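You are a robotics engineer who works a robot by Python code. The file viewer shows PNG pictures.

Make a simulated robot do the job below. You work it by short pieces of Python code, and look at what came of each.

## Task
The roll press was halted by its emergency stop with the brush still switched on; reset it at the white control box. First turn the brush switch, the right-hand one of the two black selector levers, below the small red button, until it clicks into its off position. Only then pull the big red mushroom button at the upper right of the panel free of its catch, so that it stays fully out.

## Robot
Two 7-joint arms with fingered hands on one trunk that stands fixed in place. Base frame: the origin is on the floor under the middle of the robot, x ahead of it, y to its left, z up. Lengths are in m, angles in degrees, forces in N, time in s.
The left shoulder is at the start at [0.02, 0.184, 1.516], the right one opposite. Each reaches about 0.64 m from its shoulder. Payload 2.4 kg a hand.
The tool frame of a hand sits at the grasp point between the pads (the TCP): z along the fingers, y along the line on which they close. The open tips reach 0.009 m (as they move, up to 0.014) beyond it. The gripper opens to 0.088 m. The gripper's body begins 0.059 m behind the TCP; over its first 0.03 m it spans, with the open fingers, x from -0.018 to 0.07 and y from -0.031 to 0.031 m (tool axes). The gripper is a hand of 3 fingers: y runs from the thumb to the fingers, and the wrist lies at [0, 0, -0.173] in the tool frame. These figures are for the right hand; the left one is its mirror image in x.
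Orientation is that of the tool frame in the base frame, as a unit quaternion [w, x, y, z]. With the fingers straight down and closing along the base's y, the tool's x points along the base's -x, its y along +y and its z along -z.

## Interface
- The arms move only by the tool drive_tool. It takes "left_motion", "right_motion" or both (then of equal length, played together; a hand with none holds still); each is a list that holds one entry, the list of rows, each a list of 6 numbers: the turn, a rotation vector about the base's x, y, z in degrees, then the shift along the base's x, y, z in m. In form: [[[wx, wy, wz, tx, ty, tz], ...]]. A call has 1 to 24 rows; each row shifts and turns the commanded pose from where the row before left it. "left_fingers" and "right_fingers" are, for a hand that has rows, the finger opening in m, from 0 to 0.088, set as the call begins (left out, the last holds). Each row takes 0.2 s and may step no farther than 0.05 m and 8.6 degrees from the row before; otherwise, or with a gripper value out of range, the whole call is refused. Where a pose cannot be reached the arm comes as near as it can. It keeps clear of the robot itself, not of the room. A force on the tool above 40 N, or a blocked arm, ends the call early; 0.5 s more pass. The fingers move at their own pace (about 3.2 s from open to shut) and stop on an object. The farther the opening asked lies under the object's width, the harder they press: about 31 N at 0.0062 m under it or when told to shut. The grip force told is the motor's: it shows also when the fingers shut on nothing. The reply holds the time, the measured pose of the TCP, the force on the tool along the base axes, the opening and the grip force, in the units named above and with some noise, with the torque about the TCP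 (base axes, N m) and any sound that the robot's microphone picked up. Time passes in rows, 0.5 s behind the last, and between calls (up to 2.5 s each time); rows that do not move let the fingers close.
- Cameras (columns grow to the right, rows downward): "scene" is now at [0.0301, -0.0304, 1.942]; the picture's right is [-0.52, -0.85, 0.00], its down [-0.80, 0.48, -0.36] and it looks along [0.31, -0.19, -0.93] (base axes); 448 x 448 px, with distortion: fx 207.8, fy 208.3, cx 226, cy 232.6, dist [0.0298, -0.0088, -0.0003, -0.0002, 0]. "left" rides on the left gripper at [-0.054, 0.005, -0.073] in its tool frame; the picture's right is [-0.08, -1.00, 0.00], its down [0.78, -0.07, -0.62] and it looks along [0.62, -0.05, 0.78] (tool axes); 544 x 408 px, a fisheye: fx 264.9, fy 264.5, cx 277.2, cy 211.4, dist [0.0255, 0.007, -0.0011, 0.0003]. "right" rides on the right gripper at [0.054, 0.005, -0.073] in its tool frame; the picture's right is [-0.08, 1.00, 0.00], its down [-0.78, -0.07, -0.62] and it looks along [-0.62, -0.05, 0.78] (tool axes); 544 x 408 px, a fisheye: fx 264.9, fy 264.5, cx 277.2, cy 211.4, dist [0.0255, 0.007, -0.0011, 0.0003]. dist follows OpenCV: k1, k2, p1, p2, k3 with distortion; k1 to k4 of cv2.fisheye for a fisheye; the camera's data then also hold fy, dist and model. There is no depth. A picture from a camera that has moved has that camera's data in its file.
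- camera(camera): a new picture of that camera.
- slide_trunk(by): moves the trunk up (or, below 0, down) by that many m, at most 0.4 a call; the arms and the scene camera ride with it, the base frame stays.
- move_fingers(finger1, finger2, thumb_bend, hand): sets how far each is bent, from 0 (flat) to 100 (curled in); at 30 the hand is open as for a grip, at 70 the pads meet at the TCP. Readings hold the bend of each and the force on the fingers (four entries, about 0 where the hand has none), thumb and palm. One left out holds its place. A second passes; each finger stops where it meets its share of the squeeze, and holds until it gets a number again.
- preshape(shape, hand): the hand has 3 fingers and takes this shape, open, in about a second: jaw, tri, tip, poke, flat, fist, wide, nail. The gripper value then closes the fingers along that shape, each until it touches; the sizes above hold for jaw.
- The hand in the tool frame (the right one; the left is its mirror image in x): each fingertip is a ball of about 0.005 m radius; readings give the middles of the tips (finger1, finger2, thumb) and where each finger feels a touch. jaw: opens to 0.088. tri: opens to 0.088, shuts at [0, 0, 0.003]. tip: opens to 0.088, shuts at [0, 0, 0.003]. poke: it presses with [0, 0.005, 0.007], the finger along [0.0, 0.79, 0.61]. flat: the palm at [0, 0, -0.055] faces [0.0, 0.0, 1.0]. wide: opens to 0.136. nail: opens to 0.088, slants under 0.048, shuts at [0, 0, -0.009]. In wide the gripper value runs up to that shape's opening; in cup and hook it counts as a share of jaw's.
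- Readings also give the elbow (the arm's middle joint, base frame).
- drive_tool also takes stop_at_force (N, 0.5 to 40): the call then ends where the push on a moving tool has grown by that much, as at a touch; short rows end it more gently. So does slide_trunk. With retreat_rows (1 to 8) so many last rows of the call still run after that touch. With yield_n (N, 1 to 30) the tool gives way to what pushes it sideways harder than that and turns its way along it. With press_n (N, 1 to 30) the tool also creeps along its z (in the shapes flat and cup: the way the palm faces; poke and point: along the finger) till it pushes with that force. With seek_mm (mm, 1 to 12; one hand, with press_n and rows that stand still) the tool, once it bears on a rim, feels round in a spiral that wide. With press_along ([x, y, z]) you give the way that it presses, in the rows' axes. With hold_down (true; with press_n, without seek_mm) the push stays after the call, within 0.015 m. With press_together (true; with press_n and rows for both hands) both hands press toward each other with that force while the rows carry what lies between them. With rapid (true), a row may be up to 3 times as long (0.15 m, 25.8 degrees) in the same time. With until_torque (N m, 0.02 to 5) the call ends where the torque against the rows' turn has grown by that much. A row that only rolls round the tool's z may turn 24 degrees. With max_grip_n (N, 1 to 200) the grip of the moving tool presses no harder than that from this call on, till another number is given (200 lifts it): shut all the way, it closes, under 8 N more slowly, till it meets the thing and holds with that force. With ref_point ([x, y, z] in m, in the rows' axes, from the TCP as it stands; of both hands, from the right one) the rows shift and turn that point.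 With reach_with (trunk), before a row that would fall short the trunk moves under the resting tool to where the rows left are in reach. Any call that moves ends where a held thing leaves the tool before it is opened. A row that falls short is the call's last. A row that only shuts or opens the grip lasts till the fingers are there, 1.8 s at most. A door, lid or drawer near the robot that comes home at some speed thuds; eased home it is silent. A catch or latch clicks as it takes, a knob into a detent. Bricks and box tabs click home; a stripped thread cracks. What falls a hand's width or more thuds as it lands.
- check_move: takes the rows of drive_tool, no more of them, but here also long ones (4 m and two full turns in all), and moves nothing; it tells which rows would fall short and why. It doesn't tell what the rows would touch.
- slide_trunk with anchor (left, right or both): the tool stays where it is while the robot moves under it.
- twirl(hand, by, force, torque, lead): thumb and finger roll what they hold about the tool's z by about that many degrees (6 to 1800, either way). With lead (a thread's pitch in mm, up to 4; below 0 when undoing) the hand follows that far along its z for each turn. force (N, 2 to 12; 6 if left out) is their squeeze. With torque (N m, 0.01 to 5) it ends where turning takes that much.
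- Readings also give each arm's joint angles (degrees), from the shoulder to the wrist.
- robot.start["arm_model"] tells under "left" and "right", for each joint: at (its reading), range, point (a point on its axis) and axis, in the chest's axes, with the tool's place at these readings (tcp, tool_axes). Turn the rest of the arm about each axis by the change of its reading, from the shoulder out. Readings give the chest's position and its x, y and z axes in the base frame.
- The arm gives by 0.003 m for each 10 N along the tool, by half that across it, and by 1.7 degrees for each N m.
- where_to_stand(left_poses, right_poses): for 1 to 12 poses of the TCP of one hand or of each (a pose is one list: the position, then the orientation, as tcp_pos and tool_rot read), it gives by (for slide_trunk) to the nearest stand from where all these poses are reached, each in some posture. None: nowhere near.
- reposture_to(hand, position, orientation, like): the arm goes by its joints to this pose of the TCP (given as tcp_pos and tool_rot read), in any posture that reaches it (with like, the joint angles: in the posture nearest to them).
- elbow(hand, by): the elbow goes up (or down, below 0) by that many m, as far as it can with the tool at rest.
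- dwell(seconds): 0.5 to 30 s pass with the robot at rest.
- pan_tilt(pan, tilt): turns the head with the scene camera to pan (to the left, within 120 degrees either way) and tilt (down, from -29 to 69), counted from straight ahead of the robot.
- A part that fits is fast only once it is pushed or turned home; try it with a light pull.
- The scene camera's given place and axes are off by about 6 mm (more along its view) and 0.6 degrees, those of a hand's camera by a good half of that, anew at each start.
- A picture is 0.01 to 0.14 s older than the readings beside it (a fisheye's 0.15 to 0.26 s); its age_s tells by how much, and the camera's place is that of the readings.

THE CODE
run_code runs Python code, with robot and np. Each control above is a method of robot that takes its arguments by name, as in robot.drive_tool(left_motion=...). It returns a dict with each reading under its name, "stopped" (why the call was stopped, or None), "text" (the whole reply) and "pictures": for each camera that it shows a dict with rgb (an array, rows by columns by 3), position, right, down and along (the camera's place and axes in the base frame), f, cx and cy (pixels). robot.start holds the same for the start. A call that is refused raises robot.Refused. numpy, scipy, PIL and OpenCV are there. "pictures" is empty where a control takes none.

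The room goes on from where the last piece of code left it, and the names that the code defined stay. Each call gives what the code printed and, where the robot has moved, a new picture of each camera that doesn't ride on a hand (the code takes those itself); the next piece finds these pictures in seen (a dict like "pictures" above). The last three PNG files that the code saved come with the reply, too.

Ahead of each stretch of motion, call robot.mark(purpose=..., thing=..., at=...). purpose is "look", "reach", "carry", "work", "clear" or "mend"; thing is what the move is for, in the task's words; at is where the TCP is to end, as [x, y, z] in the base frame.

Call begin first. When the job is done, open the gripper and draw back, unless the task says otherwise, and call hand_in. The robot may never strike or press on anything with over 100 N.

Request:
begin()

```text
The code runs in /workdir/runs/start0.
clock: 0.0
left_tcp_pos: [0.2734, -0.0368, 1.2596]
left_tool_rot: [0.0, -0.001, 1.0, 0.001]
left_force: [-1.0, 0.6, -0.7]
left_torque: [0.02, 0.02, 0.01]
left_width: 0.0879
left_gripper_force: 0.0
left_shape: jaw
left_bend: [30.0, 30.0, 30.0]
left_finger forces: [0.1, 0.1, 0.0, 0.0, 0.0, 0.0]
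left_fingertips: [[-0.0076, 0.0488, 0.0038], [0.0078, 0.0495, 0.0035], [-0.001, -0.0496, 0.0036]]
left_joint angles: [103.7, -3.9, 55.5, 96.4, 102.2, 54.1, 2.1]
left_elbow: [0.2491, 0.1469, 1.5568]
right_tcp_pos: [0.2158, -0.2766, 1.2644]
right_tool_rot: [0.0, -0.001, 1.0, 0.0]
right_force: [0.2, -0.2, -0.3]
right_torque: [0.0, 0.01, -0.01]
right_width: 0.0876
right_gripper_force: 0.0
right_shape: jaw
right_bend: [30.0, 30.0, 30.0]
right_finger forces: [0.0, 0.1, 0.1, 0.0, 0.0, 0.0]
right_fingertips: [[0.008, 0.0486, 0.0047], [-0.008, 0.0484, 0.0039], [0.0, -0.0502, 0.003]]
right_joint angles: [132.8, 10.7, -21.2, 134.0, -80.1, 8.6, -32.2]
right_elbow: [0.2095, -0.2388, 1.6571]
trunk travel left (down, up): [-0.73, 0.1]
chest position: [0.0011, -0.0002, 1.5146]
chest axes: [[1.0, 0.0, -0.0003], [0.0, 1.0, 0.0001], [0.0003, -0.0001, 1.0]]
head pan, tilt: [-31.3, 68.8]
at 0 s; pictures: scene
```

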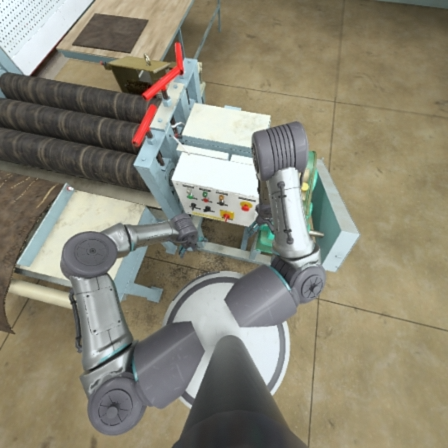

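```python
from PIL import Image
import cv2, json
print(robot.start.keys())
print(robot.start['arm_model'])
def grab(c):
    r=robot.camera(camera=c); return r['pictures'][c]
P0={c:grab(c) for c in ['scene','left','right']}
for c,p in P0.items():
    print(c,{k:v for k,v in p.items() if k!='rgb'})
def save(p,name,box=None,s=2):
    im=Image.fromarray(np.asarray(p['rgb']).astype(np.uint8))
    if box: im=im.crop(box)
    im=im.resize((int(im.width*s),int(im.height*s)),Image.BICUBIC); im.save(name)
save(P0['scene'],'s.png',(160,130,290,250),8)
save(P0['left'],'l.png');save(P0['right'],'r.png')
```

```text
dict_keys(['stopped', 'text', 'clock', 'left_tcp_pos', 'left_tool_rot', 'left_force', 'left_torque', 'left_width', 'left_gripper_force', 'left_shape', 'left_bend', 'left_finger forces', 'left_fingertips', 'left_joint angles', 'left_elbow', 'right_tcp_pos', 'right_tool_rot', 'right_force', 'right_torque', 'right_width', 'right_gripper_force', 'right_shape', 'right_bend', 'right_finger forces', 'right_fingertips', 'right_joint angles', 'right_elbow', 'trunk travel left (down, up)', 'chest position', 'chest axes', 'head pan, tilt', 'pictures', 'arm_model'])
{'left': {'at': [103.69, -3.86, 55.47, 96.41, 102.17, 54.07, 2.13], 'range': [[-66.0, 170.0], [-23.0, 147.0], [-147.0, 147.0], [2.0, 144.0], [-164.0, 164.0], [-115.0, 115.0], [-172.0, 172.0]], 'point': [[0.0196, 0.1233, 0.0002], [0.0196, 0.1845, 0.0002], [0.0892, 0.1796, 0.0172], [0.2536, 0.1468, 0.042], [0.277, 0.0855, 0.0051], [0.2728, -0.0361, -0.083], [0.2729, -0.0361, -0.138]], 'axis': [[0.0, -1.0, 0.0001], [-0.2369, 0.0001, 0.9715], [-0.9693, 0.0674, -0.2364], [0.2323, 0.5655, -0.7914], [0.0283, 0.8094, 0.5866], [0.9994, -0.0359, 0.0014], [-0.0014, 0.0002, 1.0]], 'slides': [False, False, False, False, False, False,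 False], 'tcp': [0.273, -0.0361, -0.2561], 'tool_axes': [[-1.0, -0.0012, -0.0014], [-0.0012, 1.0, -0.0002], [0.0014, -0.0002, -1.0]]}, 'right': {'at': [132.81, 10.72, -21.2, 133.96, -80.11, 8.61, -32.16], 'range': [[-66.0, 170.0], [-23.0, 147.0], [-147.0, 147.0], [2.0, 144.0], [-164.0, 164.0], [-115.0, 115.0], [-172.0, 172.0]], 'point': [[0.0196, -0.123, 0.0002], [0.0196, -0.1842, 0.0003], [0.0713, -0.1975, 0.0482], [0.2073, -0.238, 0.1409], [0.2259, -0.2569, 0.0704], [0.214, -0.2759, -0.0781], [0.214, -0.2759, -0.1331]], 'axis': [[0.0, -1.0, 0.0001], [0.6798, -0.0001, -0.7334], [0.7206, -0.1859, 0.6679], [0.373, 0.916, -0.1474], [-0.0794, -0.1268, -0.9887], [0.8466, -0.5323, 0.0002], [0.0003, 0.0, -1.0]], 'slides': [False, False, False, False, False, False, False], 'tcp': [0.214, -0.2759, -0.2512], 'tool_axes': [[-1.0, 0.0, -0.0003], [0.0, 1.0, 0.0], [0.0003, 0.0, -1.0]]}}
scene {'position': array([ 0.0301, -0.0304,  1.942 ]), 'right': array([-5.202e-01, -8.540e-01,  1.000e-04]), 'down': array([-0.7961,  0.4849, -0.3621]), 'along': array([ 0.3092, -0.1884, -0.9321]), 'f': 207.8, 'cx': 226.0, 'cy': 232.6, 'fy': 208.3, 'dist': array([ 0.0298, -0.0088, -0.0003, -0.0002,  0.    ]), 'model': 'radial', 'age_s': 0.091}
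left {'position': array([ 0.3288, -0.0298,  1.3322]), 'right': array([ 8.570e-02, -9.963e-01, -8.000e-04]), 'down': array([-0.7817, -0.0677,  0.6199]), 'along': array([-0.6177, -0.0525, -0.7847]), 'f': 264.9, 'cx': 277.2, 'cy': 211.4, 'fy': 264.5, 'dist': array([ 0.0255,  0.007 , -0.0011,  0.0003]), 'model': 'fisheye', 'age_s': 0.181}
right {'position': array([ 0.1605, -0.2716,  1.3381]), 'right': array([0.0844, 0.9964, 0.002 ]), 'down': array([ 0.7804, -0.0673,  0.6217]), 'along': array([ 0.6197, -0.0508, -0.7832]), 'f': 264.9, 'cx': 277.2, 'cy': 211.4, 'fy': 264.5, 'dist': array([ 0.0255,  0.007 , -0.0011,  0.0003]), 'model': 'fisheye', 'age_s': 0.19}
at 0 s; pictures: s.png, l.png, r.png
```

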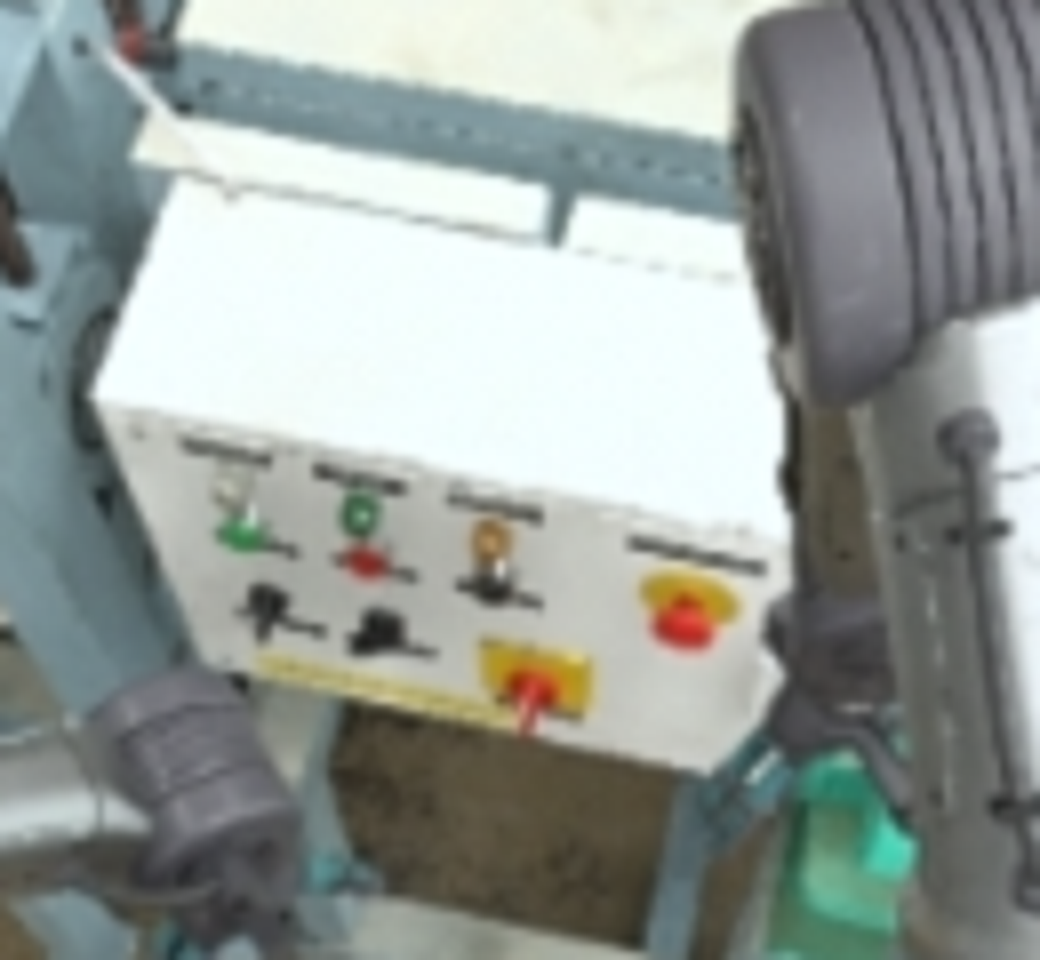

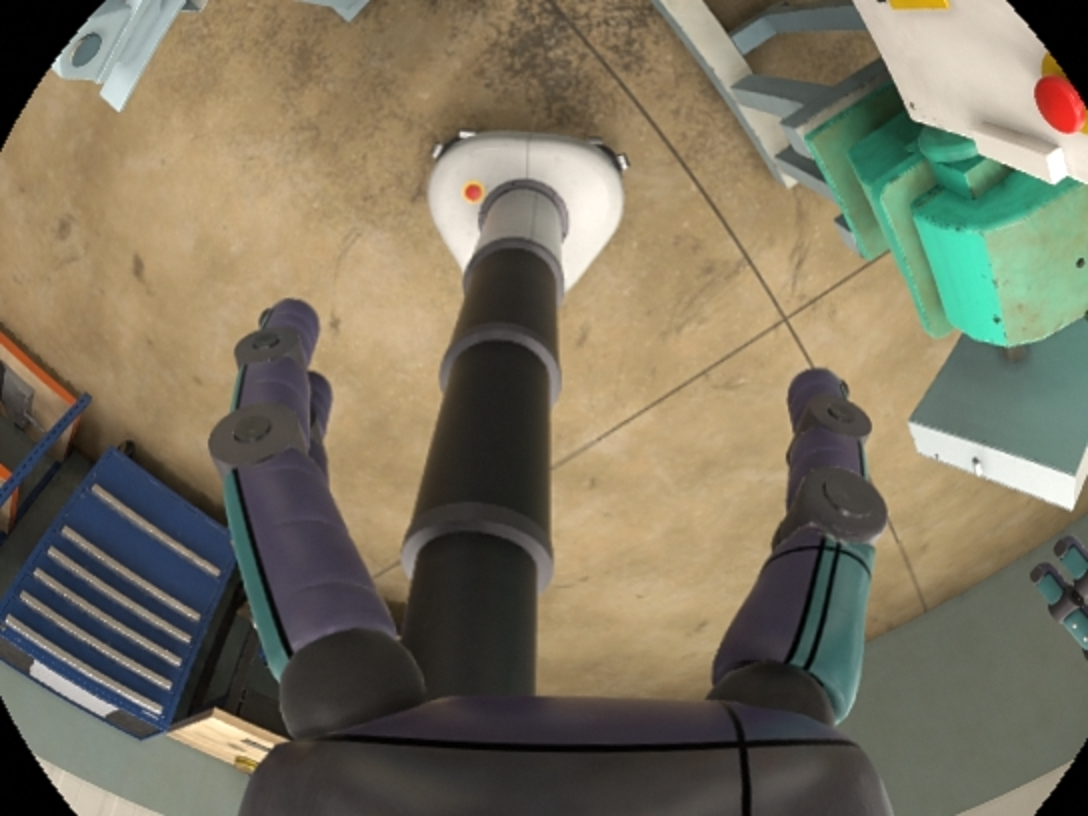

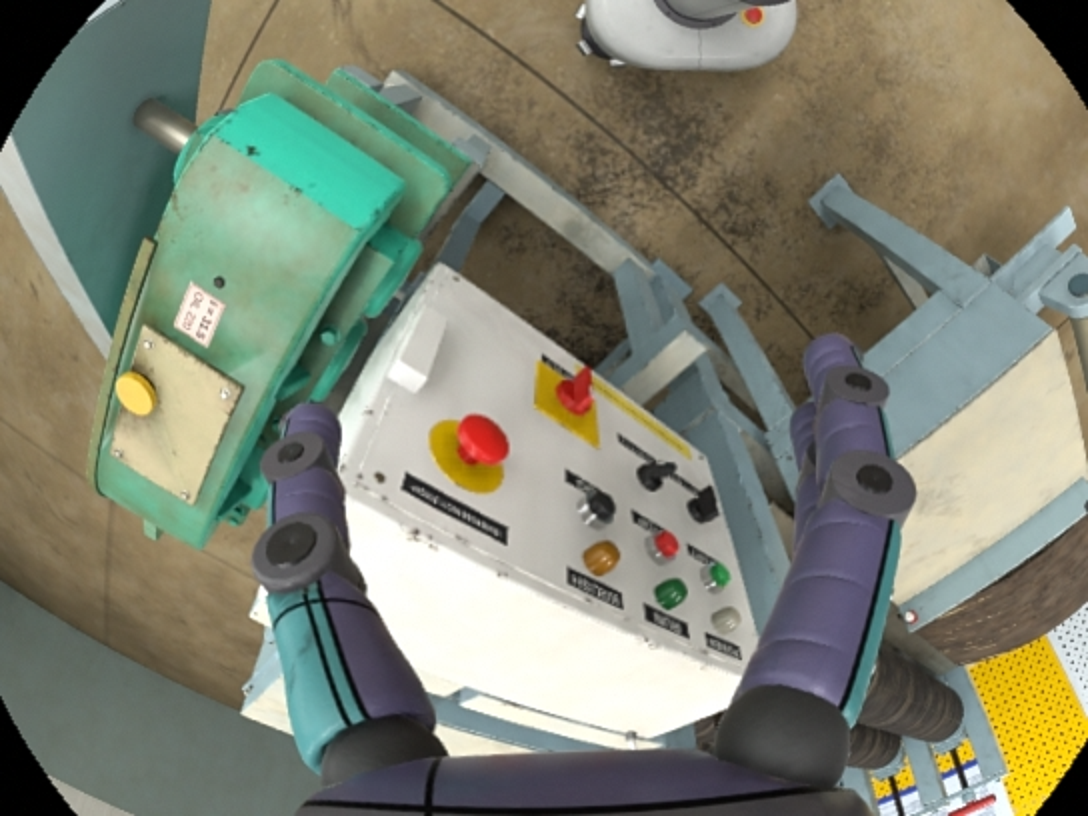

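```python
def ray(p,u,v):
    K=np.array([[p['f'],0,p['cx']],[0,p['fy'],p['cy']],[0,0,1.]])
    pt=np.array([[[u,v]]],float)
    if p['model']=='fisheye': q=cv2.fisheye.undistortPoints(pt,K,np.array(p['dist'],float))
    else: q=cv2.undistortPoints(pt,K,np.array(p['dist'],float))
    x,y=q[0,0]
    d=x*p['right']+y*p['down']+p['along']
    return np.array(p['position']),d/np.linalg.norm(d)
def proj(p,X):
    K=np.array([[p['f'],0,p['cx']],[0,p['fy'],p['cy']],[0,0,1.]])
    X=np.atleast_2d(X)-p['position']
    C=np.stack([X@p['right'],X@p['down'],X@p['along']],1)
    if p['model']=='fisheye': q,_=cv2.fisheye.projectPoints(C[None],np.zeros(3),np.zeros(3),K,np.array(p['dist'],float))
    else: q,_=cv2.projectPoints(C,np.zeros(3),np.zeros(3),K,np.array(p['dist'],float))
    return q.reshape(-1,2)
def tri(rays):
    A=np.zeros((3,3));b=np.zeros(3)
    for o,d in rays:
        M=np.eye(3)-np.outer(d,d);A+=M;b+=M@o
    X=np.linalg.solve(A,b)
    return X,[float(np.linalg.norm(np.cross(X-o,d))) for o,d in rays]
def avg(c,n=8):
    ps=[grab(c) for _ in range(n)]
    p=dict(ps[-1]); p['rgb']=np.mean([np.asarray(q['rgb'],float) for q in ps],0).round().astype(np.uint8); return p
P0={c:avg(c) for c in ['scene','left','right']}
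save(P0['right'],'r.png',(160,120,400,350),4.5)
save(P0['right'],'r2.png',(290,200,380,290),12)
save(P0['scene'],'s.png',(170,170,270,235),11)
```

```text
at 0 s; pictures: r.png, r2.png, s.png
```

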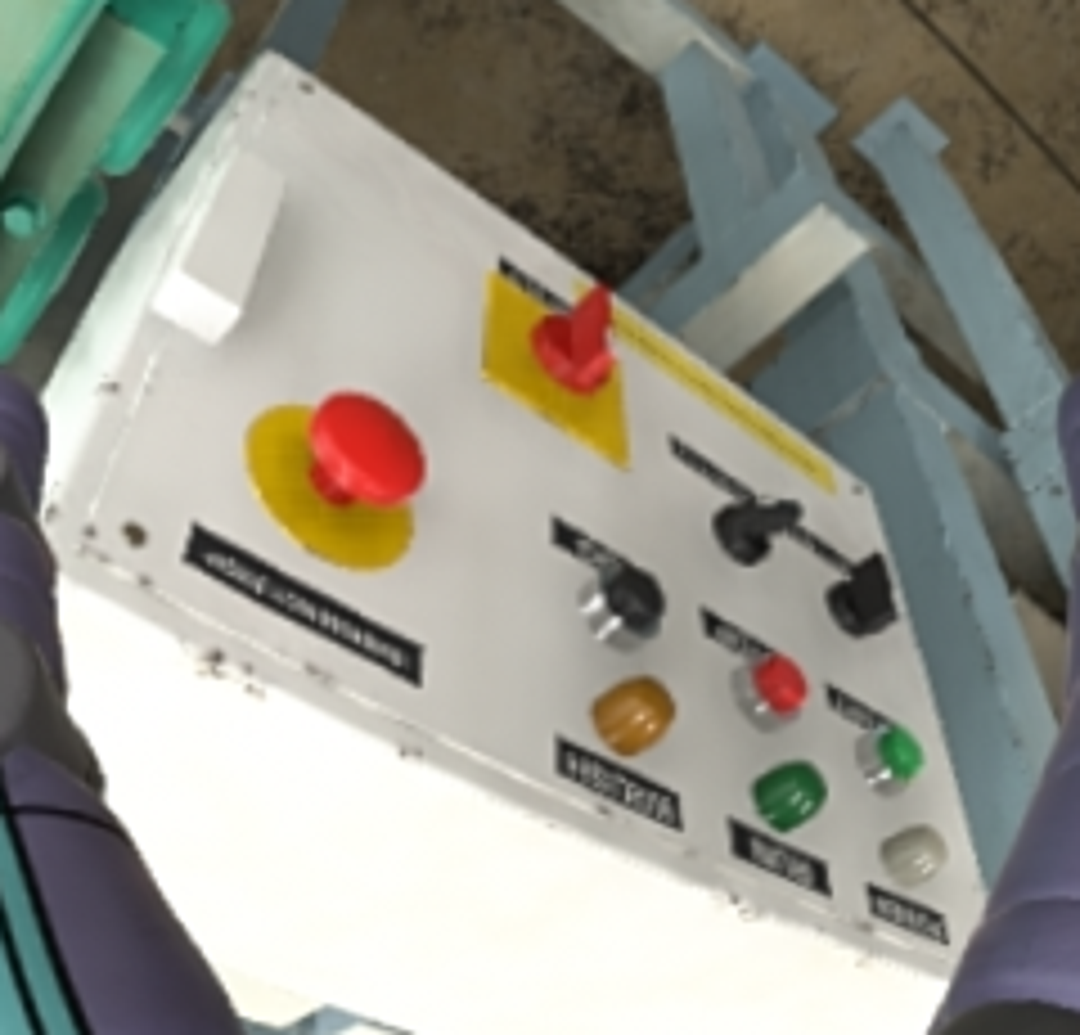

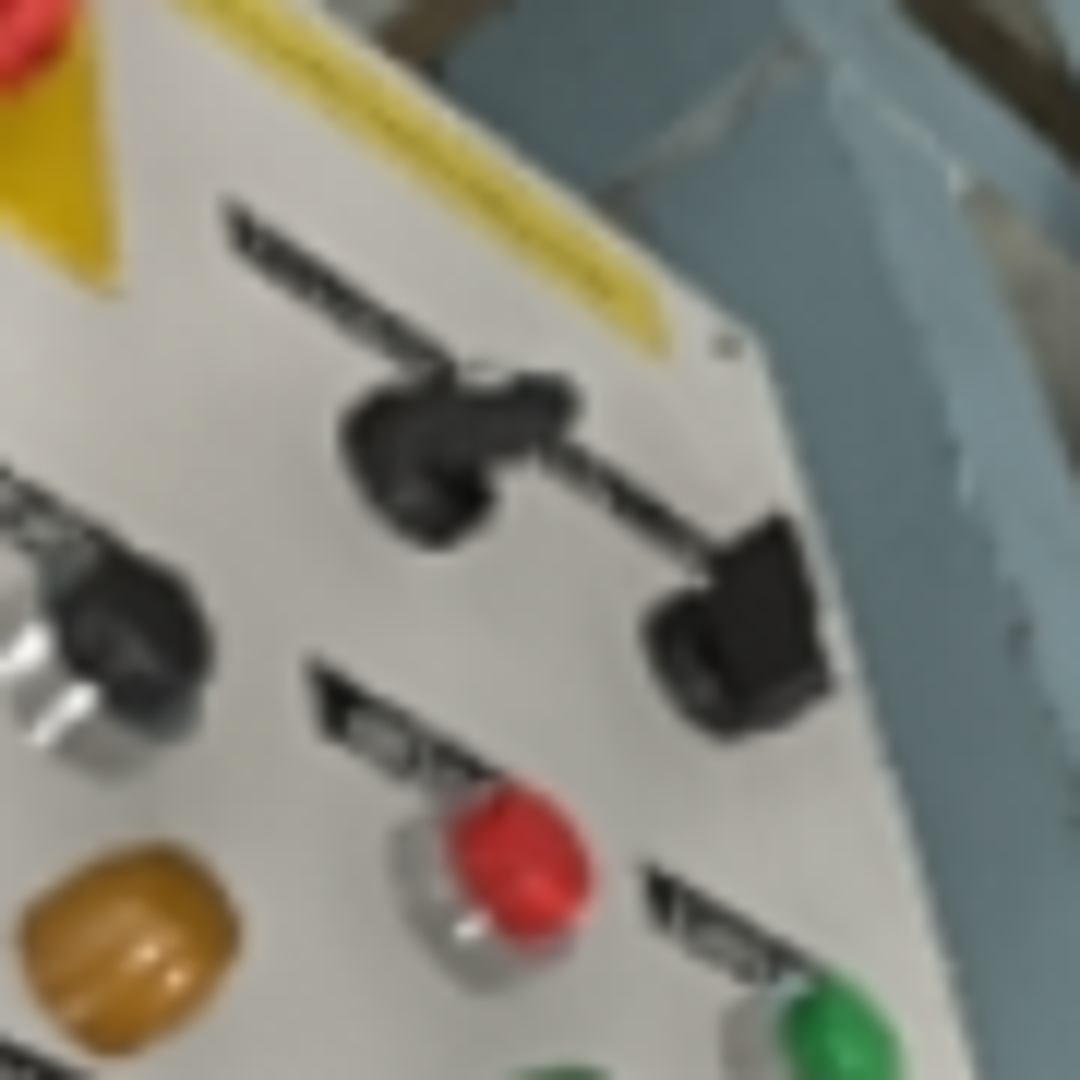

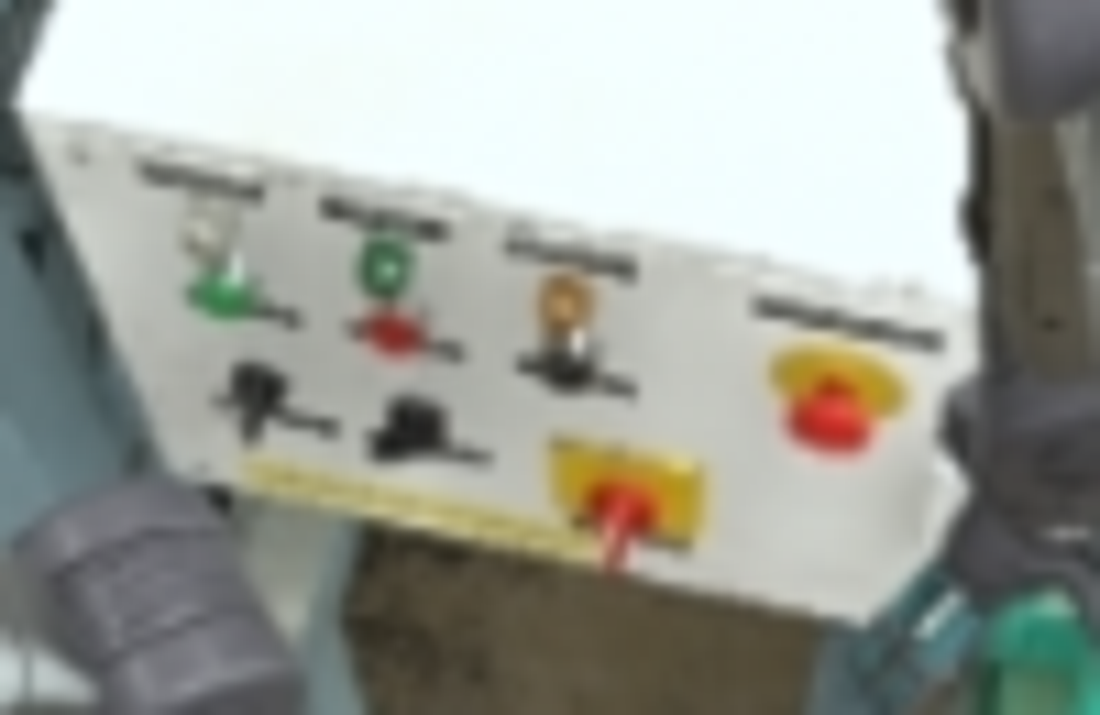

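```python
def R_(x,y): return (160+x/4.5-0.5,120+y/4.5-0.5)
def S_(x,y): return (170+x/11-0.5,170+y/11-0.5)
F={'mush':((372,445),(830,428)),'yel':((328,487),(839,381)),'red':((783,682),(393,337)),'green':((900,752),(222,300)),'jog':((636,597),(566,372)),
'amber':((634,714),(565,302)),'run':((789,795),(385,268)),'power':((913,854),(212,233)),'sel2':((745,530),(415,418)),'sel1':((858,603),(258,385)),
'BR':((272,52),(862,622)),'scrBL':((857,489),(203,468)),'yTL':((628,470),(551,438)),'yTR':((483,375),(704,461)),'es_lab':((304,605),(848,322)),'brushlab':((618,785),(572,257)),'runlab':((780,857),(385,220)),'powlab':((908,915),(203,183)),'selLabR':((672,447),(490,459))}
X0={}
for k,(a,b) in F.items():
    X,e=tri([ray(P0['right'],*R_(*a)),ray(P0['scene'],*S_(*b))]);X0[k]=X;print(k,X.round(4),np.round(e,4))
pl=np.array([X0[k] for k in ['yel','BR','scrBL','yTL','yTR','es_lab','brushlab','runlab','powlab','selLabR']])
c=pl.mean(0);u,s,vt=np.linalg.svd(pl-c);print(c,vt[2],s,(pl-c)@vt[2])
print(tri([ray(P0['right'],*R_(372,445)),ray(P0['left'],1058/2-.5,105/2-.5)]))
```

```text
mush [ 0.3685 -0.336   1.0875] [0.004 0.004]
yel [ 0.388  -0.3535  1.0814] [0.0041 0.0041]
red [ 0.5152 -0.2077  1.0636] [0.0021 0.0021]
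green [ 0.5721 -0.1533  1.0614] [0.0015 0.0015]
jog [ 0.4595 -0.2624  1.0662] [0.0026 0.0026]
amber [ 0.4661 -0.2665  1.1106] [0.0031 0.0031]
run [ 0.5201 -0.2117  1.1103] [0.0017 0.0017]
power [ 0.5729 -0.1579  1.1101] [0.0016 0.0016]
sel2 [ 0.517  -0.2116  0.9802] [0.0031 0.0031]
sel1 [ 0.5715 -0.1566  0.9789] [0.0034 0.0034]
BR [ 0.4781 -0.5009  0.4605] [0.0023 0.0023]
scrBL [ 0.6135 -0.1261  0.8558] [0.0018 0.0018]
yTL [ 0.4722 -0.2601  0.9866] [0.0024 0.0024]
yTR [ 0.425  -0.314   0.9833] [0.0044 0.0044]
es_lab [ 0.3913 -0.3553  1.1247] [0.0039 0.0039]
brushlab [ 0.4704 -0.2729  1.1342] [0.003 0.003]
runlab [ 0.5273 -0.2177  1.1314] [0.0023 0.0023]
powlab [ 0.582  -0.1626  1.1319] [0.0015 0.0015]
selLabR [ 0.4967 -0.2389  0.9459] [0.0023 0.0023]
[ 0.48444617 -0.2801917   0.98354859] [ 0.76862964 -0.60737743  0.20075142] [0.64938875 0.3399982  0.06823612] [-0.00998921  0.02418488 -0.02004715 -0.02100323 -0.02525601  0.00233424
  0.01504216  0.02463945  0.0333389  -0.02324403]
(array([ 0.39034264, -0.33878983,  1.05558704]), [0.0016747455607498739, 0.0016747455607499836])
at 0 s; pictures: none, as the robot has not moved
```

```python
save(P0['left'],'l.png',(414,0,544,110),8)
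save(P0['scene'],'s.png',None,2.4)
```

```text
at 0 s; pictures: l.png, s.png
```

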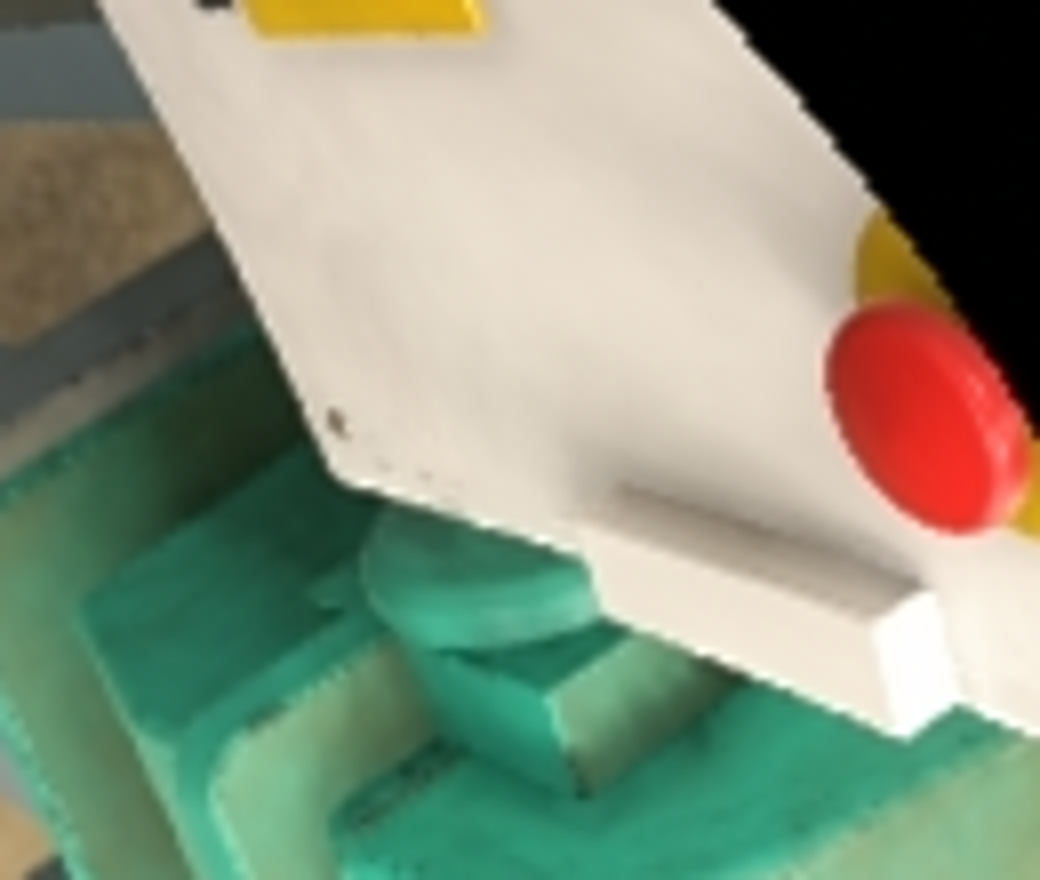

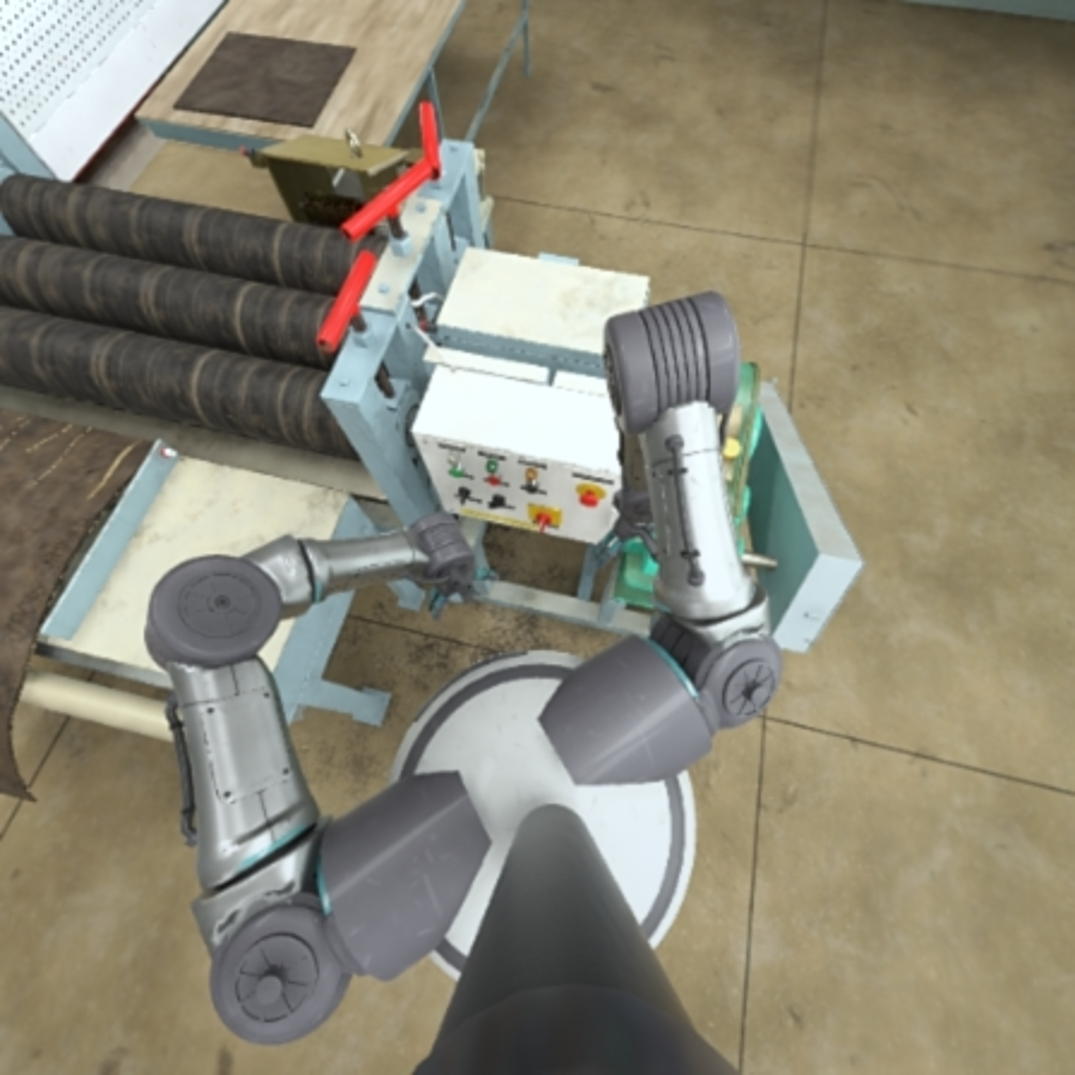

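```python
def L_(x,y): return (414+x/8-.5,y/8-.5)
G={'mush':((372,442),(912,418)),'scrBR':((307,88),(336,421)),'BR':((272,52),(338,482)),'yTR':((483,375),(487,36)),'yBR':((490,272),(258,40)),'hTL':((243,309),(872,625)),'hTR':((181,270),(902,738))}
for k,(a,b) in G.items():
    X,e=tri([ray(P0['right'],*R_(*a)),ray(P0['left'],*L_(*b))]);print(k,X.round(4),np.round(e,4),(proj(P0['scene'],X)[0]+.5-170)*11)
```

```text
mush [ 0.3904 -0.3389  1.0538] [0.0018 0.0018] [795.64622306 430.10975032]
scrBR [ 0.3676 -0.393   0.8145] [0.0017 0.0017] [871.80796244 626.17337362]
BR [ 0.3531 -0.4105  0.798 ] [0.002 0.002] [910.53795166 643.76381209]
yTR [ 0.4431 -0.3127  0.9508] [0.0022 0.0022] [675.57621202 472.6953625 ]
yBR [ 0.4431 -0.3116  0.8708] [0.0027 0.0027] [670.25070392 543.92554082]
hTL [ 0.3583 -0.3796  1.022 ] [0.0014 0.0014] [905.91561368 476.00636736]
hTR [ 0.3411 -0.3963  1.0235] [0.001 0.001] [958.80067235 486.59088929]
at 0 s; pictures: none, as the robot has not moved
```

```python
def hor(p,a,b):
    n=np.cross(ray(p,*a)[1],ray(p,*b)[1]); d=np.cross(n,[0,0,1]); return np.degrees(np.arctan2(d[1],d[0]))%180
print(hor(P0['right'],R_(307,88),R_(857,489)),hor(P0['right'],R_(557,775),R_(948,945)),hor(P0['right'],R_(672,437),R_(845,562)),hor(P0['scene'],S_(203,183),S_(572,257)))
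def frame(yaw):
    a=np.radians(yaw); U=-np.array([np.cos(a),np.sin(a),0]); V=np.array([0,0,1.]); return U,V,np.cross(U,V)
U,V,N=frame(45.5); O=np.array([0.3676,-0.393,0.0]);print(U,N)
def rect(p,name,u0,u1,v0,v1,h=0,res=0.0005):
    us=np.arange(u0,u1,res);vs=np.arange(v1,v0,-res)
    uu,vv=np.meshgrid(us,vs)
    X=O+uu[...,None]*U+vv[...,None]*V+h*N
    q=proj(p,X.reshape(-1,3)).reshape(*uu.shape,2).astype(np.float32)
    im=cv2.remap(np.asarray(p['rgb']),q[...,0],q[...,1],cv2.INTER_CUBIC)
    Image.fromarray(im).save(name); return im
def onp(p,uv,h=0):
    o,d=ray(p,*uv);t=((O+h*N-o)@N)/(d@N);X=o+t*d;return X
def loc(X): return np.array([(X-O)@U,(X-O)@V,(X-O)@N])
def W(u,v,h): return O+u*U+v*V+h*N
rect(P0['right'],'r.png',-0.44,0.06,0.76,1.18)
rect(P0['scene'],'s.png',-0.44,0.06,0.76,1.18)
print(loc(np.array([0.3904,-0.3389,1.0538])), loc(onp(P0['right'],R_(740,533),0.004)),onp(P0['right'],R_(740,533),0.004))
```

```text
45.037971076799096 45.019974284022936 44.2206349662753 45.735726065503584
[-0.70090926 -0.71325045 -0.        ] [-0.71325045  0.70090926  0.        ]
[-0.05456758  1.0538      0.02165708] [-0.25720657  0.95059299  0.004     ] [ 0.54502546 -0.20674366  0.95059299]
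at 0 s; pictures: r.png, s.png
```

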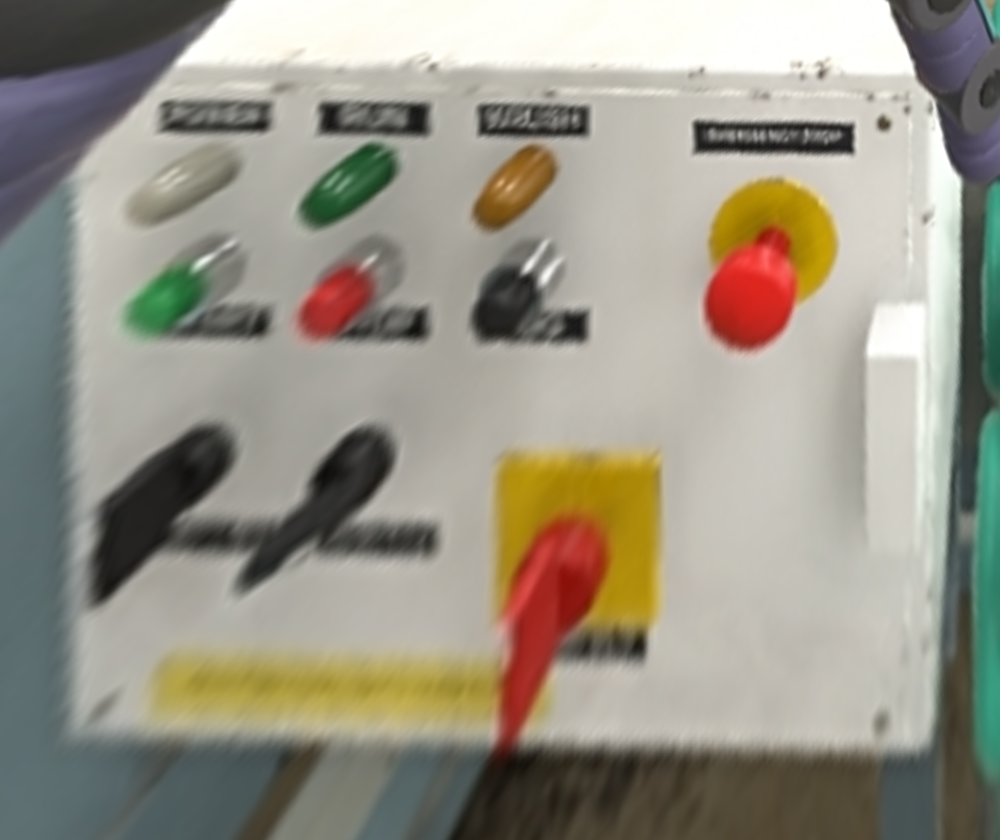

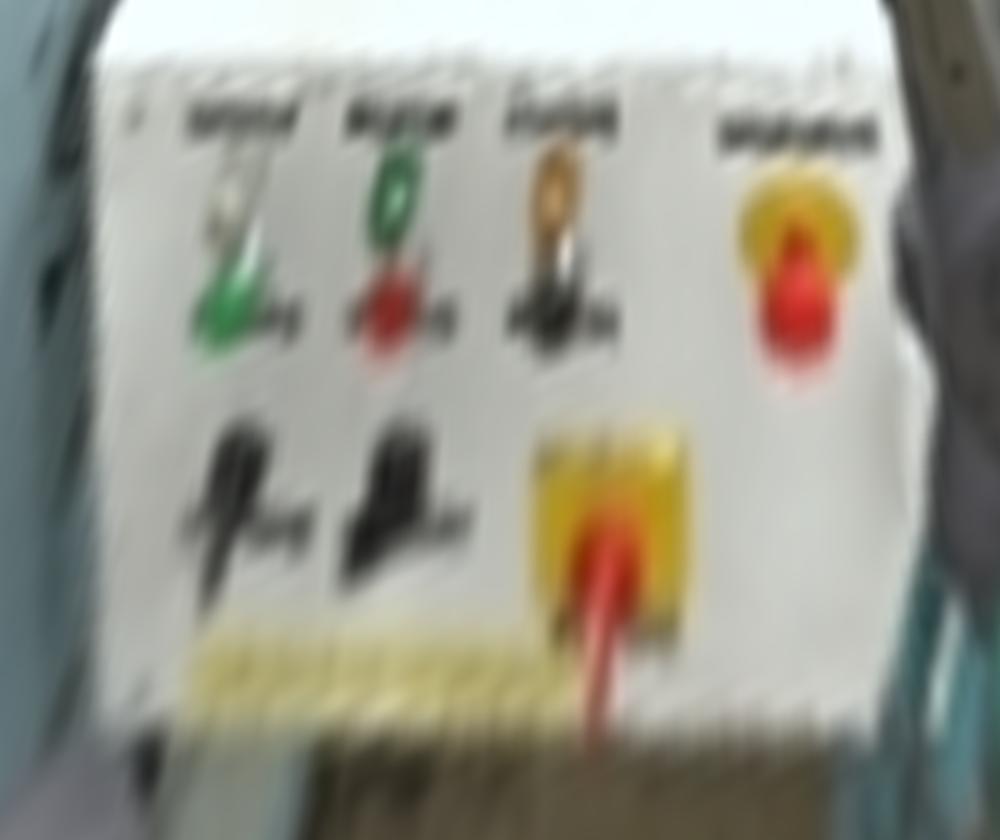

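```python
from scipy.spatial.transform import Rotation as Ro
U,V,N=frame(45.1)
def q2R(q): return Ro.from_quat([q[1],q[2],q[3],q[0]])
def R2q(R): x,y,z,w=R.as_quat(); return [float(w),float(x),float(y),float(z)]
def Rp(roll,pitch=0):
    z=-N;x=V.copy();y=np.cross(z,x)
    return Ro.from_rotvec(np.radians(-pitch)*U)*Ro.from_matrix(np.stack([x,y,z],1))*Ro.from_euler('z',roll,degrees=True)
def pose(X,R): return [float(a) for a in X]+R2q(R)
ps=[pose(W(-.254,.952,.02),Rp(45)),pose(W(-.254,.952,.02),Rp(0)),pose(W(-.254,.952,.02),Rp(-45)),pose(W(-.254,.952,.12),Rp(45)),pose(W(-.053,1.058,.015),Rp(0)),pose(W(-.053,1.058,.11),Rp(0))]
print(robot.where_to_stand(right_poses=ps)['text'])
im=np.array(P0['right']['rgb']).copy(); im=cv2.resize(im,None,fx=2,fy=2)
im2=cv2.resize(np.array(P0['left']['rgb']),None,fx=2,fy=2)
for xy,col in [((0.216,-0.277),(255,0,0)),((0.273,-0.037),(0,0,255)),((0.22,0.22),(0,255,0))]:
  for z in np.arange(0,1.2,0.1):
    for I,c in [(im,'right'),(im2,'left')]:
        q=proj(P0[c],np.array([*xy,z]))[0]*2;cv2.circle(I,tuple(int(a) for a in q),3,col,-1)
Image.fromarray(im).save('r.png');Image.fromarray(im2).save('l.png')
# gearbox corners, tray corner
print(tri([ray(P0['right'],403/2,183/2),ray(P0['left'],915/2,212/2)]),tri([ray(P0['right'],219/2,282/2),ray(P0['left'],1080/2,263/2)]))
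print(tri([ray(P0['right'],910/2,617/2),ray(P0['scene'],166/2.4,452/2.4)]),tri([ray(P0['right'],1058/2,332/2),ray(P0['scene'],348/2.4,495/2.4)]))
```

```text
by: -0.6
(array([ 0.25583616, -0.42488301,  0.83081325]), [0.0003200525435107306, 0.0003200525435106685]) (array([ 0.28331339, -0.57488419,  0.95035986]), [0.001644029137198761, 0.0016440291371987408])
(array([1.09693563, 0.39474788, 0.88451565]), [0.001825176131951301, 0.0018251761319511037]) (array([0.38295041, 0.02234305, 1.20711347]), [0.12684229577080933, 0.1268422957708092])
at 0 s; pictures: scene, r.png, l.png
```

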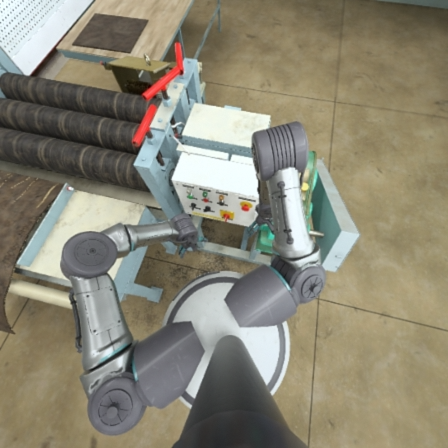

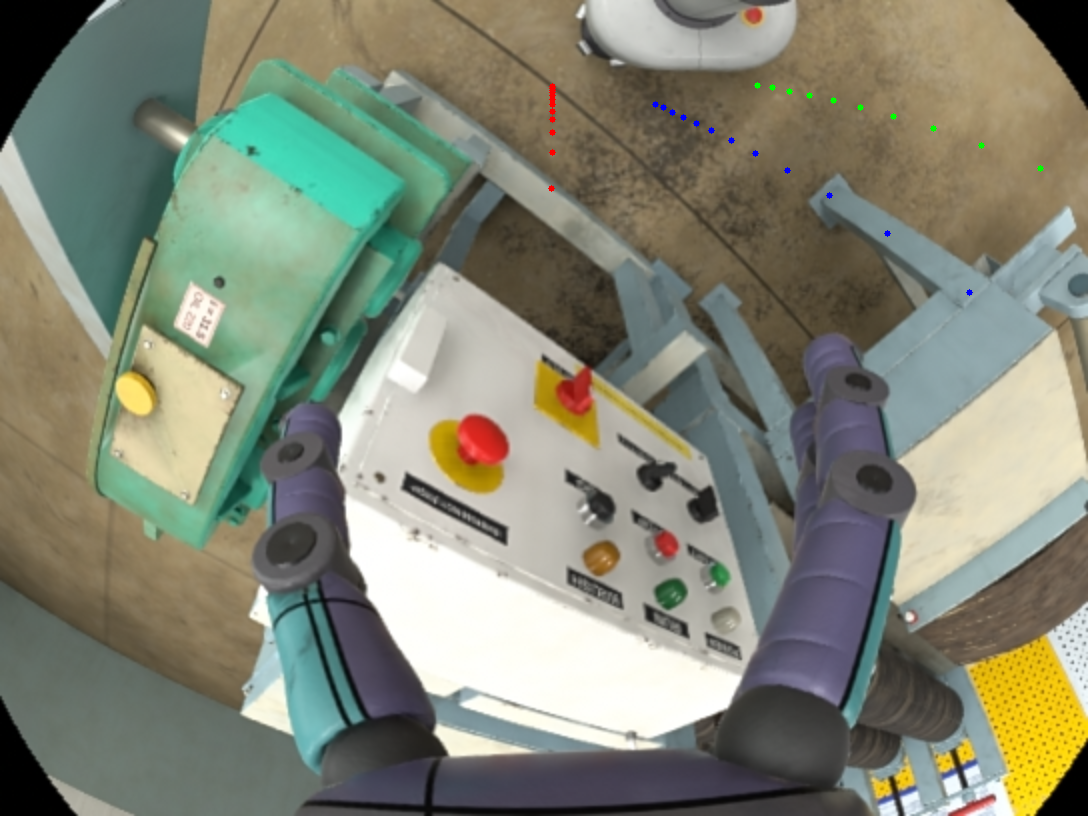

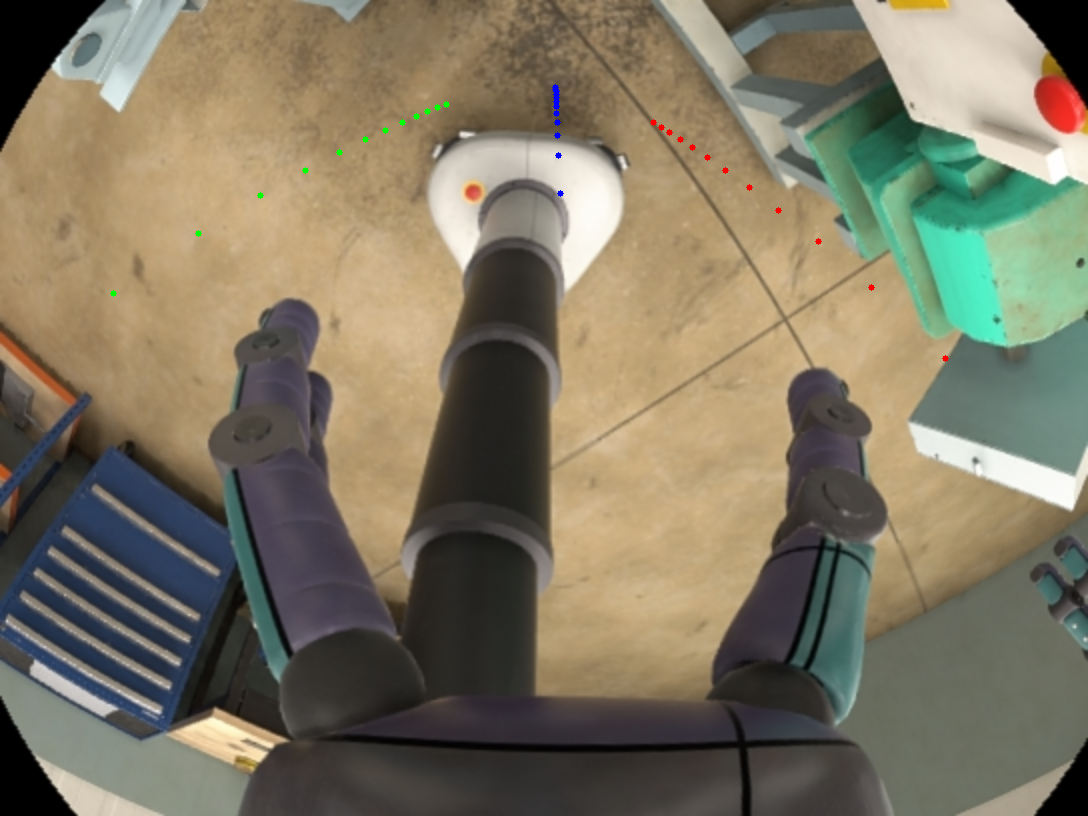

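```python
from scipy.optimize import least_squares
AM=robot.start['arm_model']
def fk(h,q):
    m=AM[h];R=Ro.identity();t=np.zeros(3);pts=[]
    for i in range(7):
        p=np.array(m['point'][i]);a=np.array(m['axis'][i]);a/=np.linalg.norm(a)
        pts.append(R.apply(p)+t)
        r=Ro.from_rotvec(a*np.radians(q[i]-m['at'][i]))
        t=t+R.apply(p-r.apply(p));R=R*r
    return R.apply(np.array(m['tcp']))+t,R*Ro.from_matrix(np.array(m['tool_axes']).T),np.array(pts)
def ik(h,X,R,q0,cz,w=1e-4):
    lo,hi=np.array(AM[h]['range']).T
    def f(q):
        p,r,_=fk(h,q);return np.r_[p+[0.001,0,cz]-X,0.2*(r*R.inv()).as_rotvec(),w*np.radians(q-q0)]
    s=least_squares(f,np.clip(q0,lo+.1,hi-.1),bounds=(lo,hi),max_nfev=60)
    return s.x,np.linalg.norm(s.fun[:6])
rng=np.random.default_rng(0)
lo,hi=np.array(AM['right']['range']).T
for name,X,R in [('sel45',W(-.254,.952,.02),Rp(45)),('sel225',W(-.254,.952,.02),Rp(225)),('mush',W(-.053,1.058,.015),Rp(180)),('mushpre',W(-.053,1.058,.10),Rp(180))]:
    print(name,robot.where_to_stand(right_poses=[pose(X,R)])['text'])
    for i in range(8):
        q,e=ik('right',X,R,rng.uniform(lo*.6,hi*.8),1.115)
        if e<1e-3: print('  ',q.round(0),(fk('right',q)[2][3]+[0,0,1.115]).round(3))
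```

```text
sel45 by: -0.5
   [ 49.   4. 135.  53. -55.  77.  45.] [ 0.213 -0.18   0.973]
   [ 49.   3. 136.  53. -57.  76.  44.] [ 0.213 -0.179  0.971]
   [ 62.  10. 103.  53. -27.  87.  56.] [ 0.233 -0.202  1.006]
   [ 65.  11.  95.  53. -21.  88.  59.] [ 0.238 -0.204  1.016]
   [ 55.   8. 118.  53. -41.  83.  50.] [ 0.224 -0.194  0.989]
   [ 92. -23. -16.  53. -98. -63. -79.] [ 0.243 -0.097  1.099]
   [  93.  -15.    2.   53. -115.  -72.  -82.] [ 0.252 -0.122  1.102]
sel225 by: -0.5
   [ 87.   2.  40.  53.  30.  86. -95.] [ 0.258 -0.174  1.083]
   [ 58.   9. 111.  53. 145. -85.  53.] [ 0.228 -0.199  0.996]
   [  73.   10.   77.   53.   -4.   90. -112.] [ 0.247 -0.202  1.04 ]
   [ 67.  11.  90.  53. 164. -89.  62.] [ 0.241 -0.204  1.022]
   [  82.    6.   55.   53.   16.   89. -102.] [ 0.255 -0.189  1.066]
   [  77.    9.   67.   53.    5.   90. -107.] [ 0.252 -0.197  1.052]
mush by: -0.2
   [  48.   64.  124.  125.  162. -100.   -6.] [ 0.124 -0.389  1.042]
   [134.  -7. -15. 125.  41.  72. -85.] [ 0.209 -0.16   1.262]
   [  96.   66.   68.  125.   -4.  104. -165.] [ 0.14  -0.392  1.119]
   [ 40.  60. 135. 125. 159. -98. -11.] [ 0.12  -0.383  1.023]
   [ 40.  60. 134. 125. -21.  98. 169.] [ 0.12  -0.383  1.024]
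mushpre by: -0.2
   [ 140.  -15.    0.  142. -126.  -82.   99.] [ 0.188 -0.122  1.275]
   [ 134.   24.   19.  142.   38.  114. -110.] [ 0.198 -0.274  1.25 ]
   [140. -13.   1. 142.  53.  84. -82.] [ 0.19  -0.131  1.277]
   [ 133.   26.   21.  142. -143. -115.   68.] [ 0.197 -0.282  1.245]
   [ 133.   26.   21.  142. -143. -115.   68.] [ 0.197 -0.282  1.245]
at 0 s; pictures: scene
```

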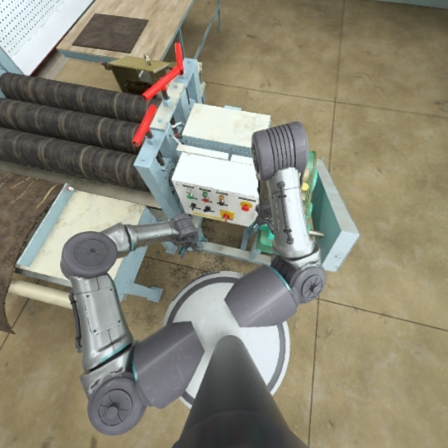

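```python
def rows_between(X0_,R0,X1,R1,n,ease=True,bulge=None):
    t=np.linspace(0,1,n+1)
    s=(t-0.6*np.sin(2*np.pi*t)/(2*np.pi)) if ease else t
    rv=np.degrees((R1*R0.inv()).as_rotvec())
    P=np.array(X0_)+s[:,None]*(np.array(X1)-np.array(X0_))
    if bulge is not None: P=P+(4*s*(1-s))[:,None]*np.array(bulge)
    return [[*map(float,rv*(s[i+1]-s[i])),*map(float,P[i+1]-P[i])] for i in range(n)]
st=robot.start
XR,RR=np.array(st['right_tcp_pos']),q2R(st['right_tool_rot'])
XL,RL=np.array(st['left_tcp_pos']),q2R(st['left_tool_rot'])
for roll in (225,45):
    rr=rows_between(XR,RR,W(-.254,1.352,.10),Rp(roll),24,ease=roll==225)
    rl=rows_between(XL,RL,[0.24,0.22,1.26],RL,24)
    print(np.degrees((Rp(roll)*RR.inv()).magnitude()),np.abs(np.linalg.norm(np.array(rr)[:,:3],axis=1)).max())
    print(robot.check_move(right_motion=[rr],left_motion=[rl])['text'])
    q=np.array(st['right_joint angles']);X=XR.copy();R=RR
    for i,r in enumerate(rr):
        X=X+r[3:];R=Ro.from_rotvec(np.radians(r[:3]))*R
        q,e=ik('right',X,R,q,1.5146)
        if i%4==3: print(q.round(0),round(e,4),(fk('right',q)[2][3]).round(3))
```

```text
120.00842477602272 7.96640704242485
every row is in reach
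left fingertips at the last pose, as now bent (base frame): [[0.248, 0.27, 1.257], [0.232, 0.27, 1.257], [0.24, 0.171, 1.257]]
right fingertips at the last pose, as now bent (base frame): [[0.506, -0.116, 1.382], [0.498, -0.124, 1.393], [0.452, -0.169, 1.317]]
[131.   1. -24. 136. -61.  22. -39.] 0.0 [ 0.215 -0.197  0.14 ]
[130. -13. -21. 140. -34.  38. -39.] 0.0 [ 0.216 -0.142  0.132]
[129. -22.  -7. 136.  11.  48. -43.] 0.0 [ 0.21  -0.096  0.119]
[121. -23.   6. 115.  53.  63. -59.] 0.0 [ 0.221 -0.089  0.091]
[109. -22.  10.  89.  66.  78. -68.] 0.0 [ 0.235 -0.09   0.049]
[101. -23.   9.  71.  69.  84. -74.] 0.0 [ 0.239 -0.087  0.017]
119.9915759391264 4.999648997463609
every row is in reach
left fingertips at the last pose, as now bent (base frame): [[0.248, 0.27, 1.257], [0.232, 0.27, 1.257], [0.24, 0.171, 1.257]]
right fingertips at the last pose, as now bent (base frame): [[0.448, -0.173, 1.323], [0.456, -0.165, 1.312], [0.501, -0.119, 1.387]]
[134.  -3.  -8. 129. -75.  -8. -30.] 0.0 [ 0.211 -0.173  0.146]
[132. -13.   2. 120. -69. -27. -36.] 0.0 [ 0.211 -0.128  0.135]
[126. -19.   8. 108. -72. -47. -42.] 0.0 [ 0.216 -0.103  0.113]
[118. -20.  13.  95. -83. -67. -49.] 0.0 [ 0.229 -0.097  0.082]
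[109. -21.  14.  83. -97. -80. -61.] 0.0 [ 0.237 -0.093  0.048]
[ 101.  -22.   11.   71. -113.  -85.  -75.] 0.0 [ 0.241 -0.092  0.016]
at 0 s; pictures: scene
```

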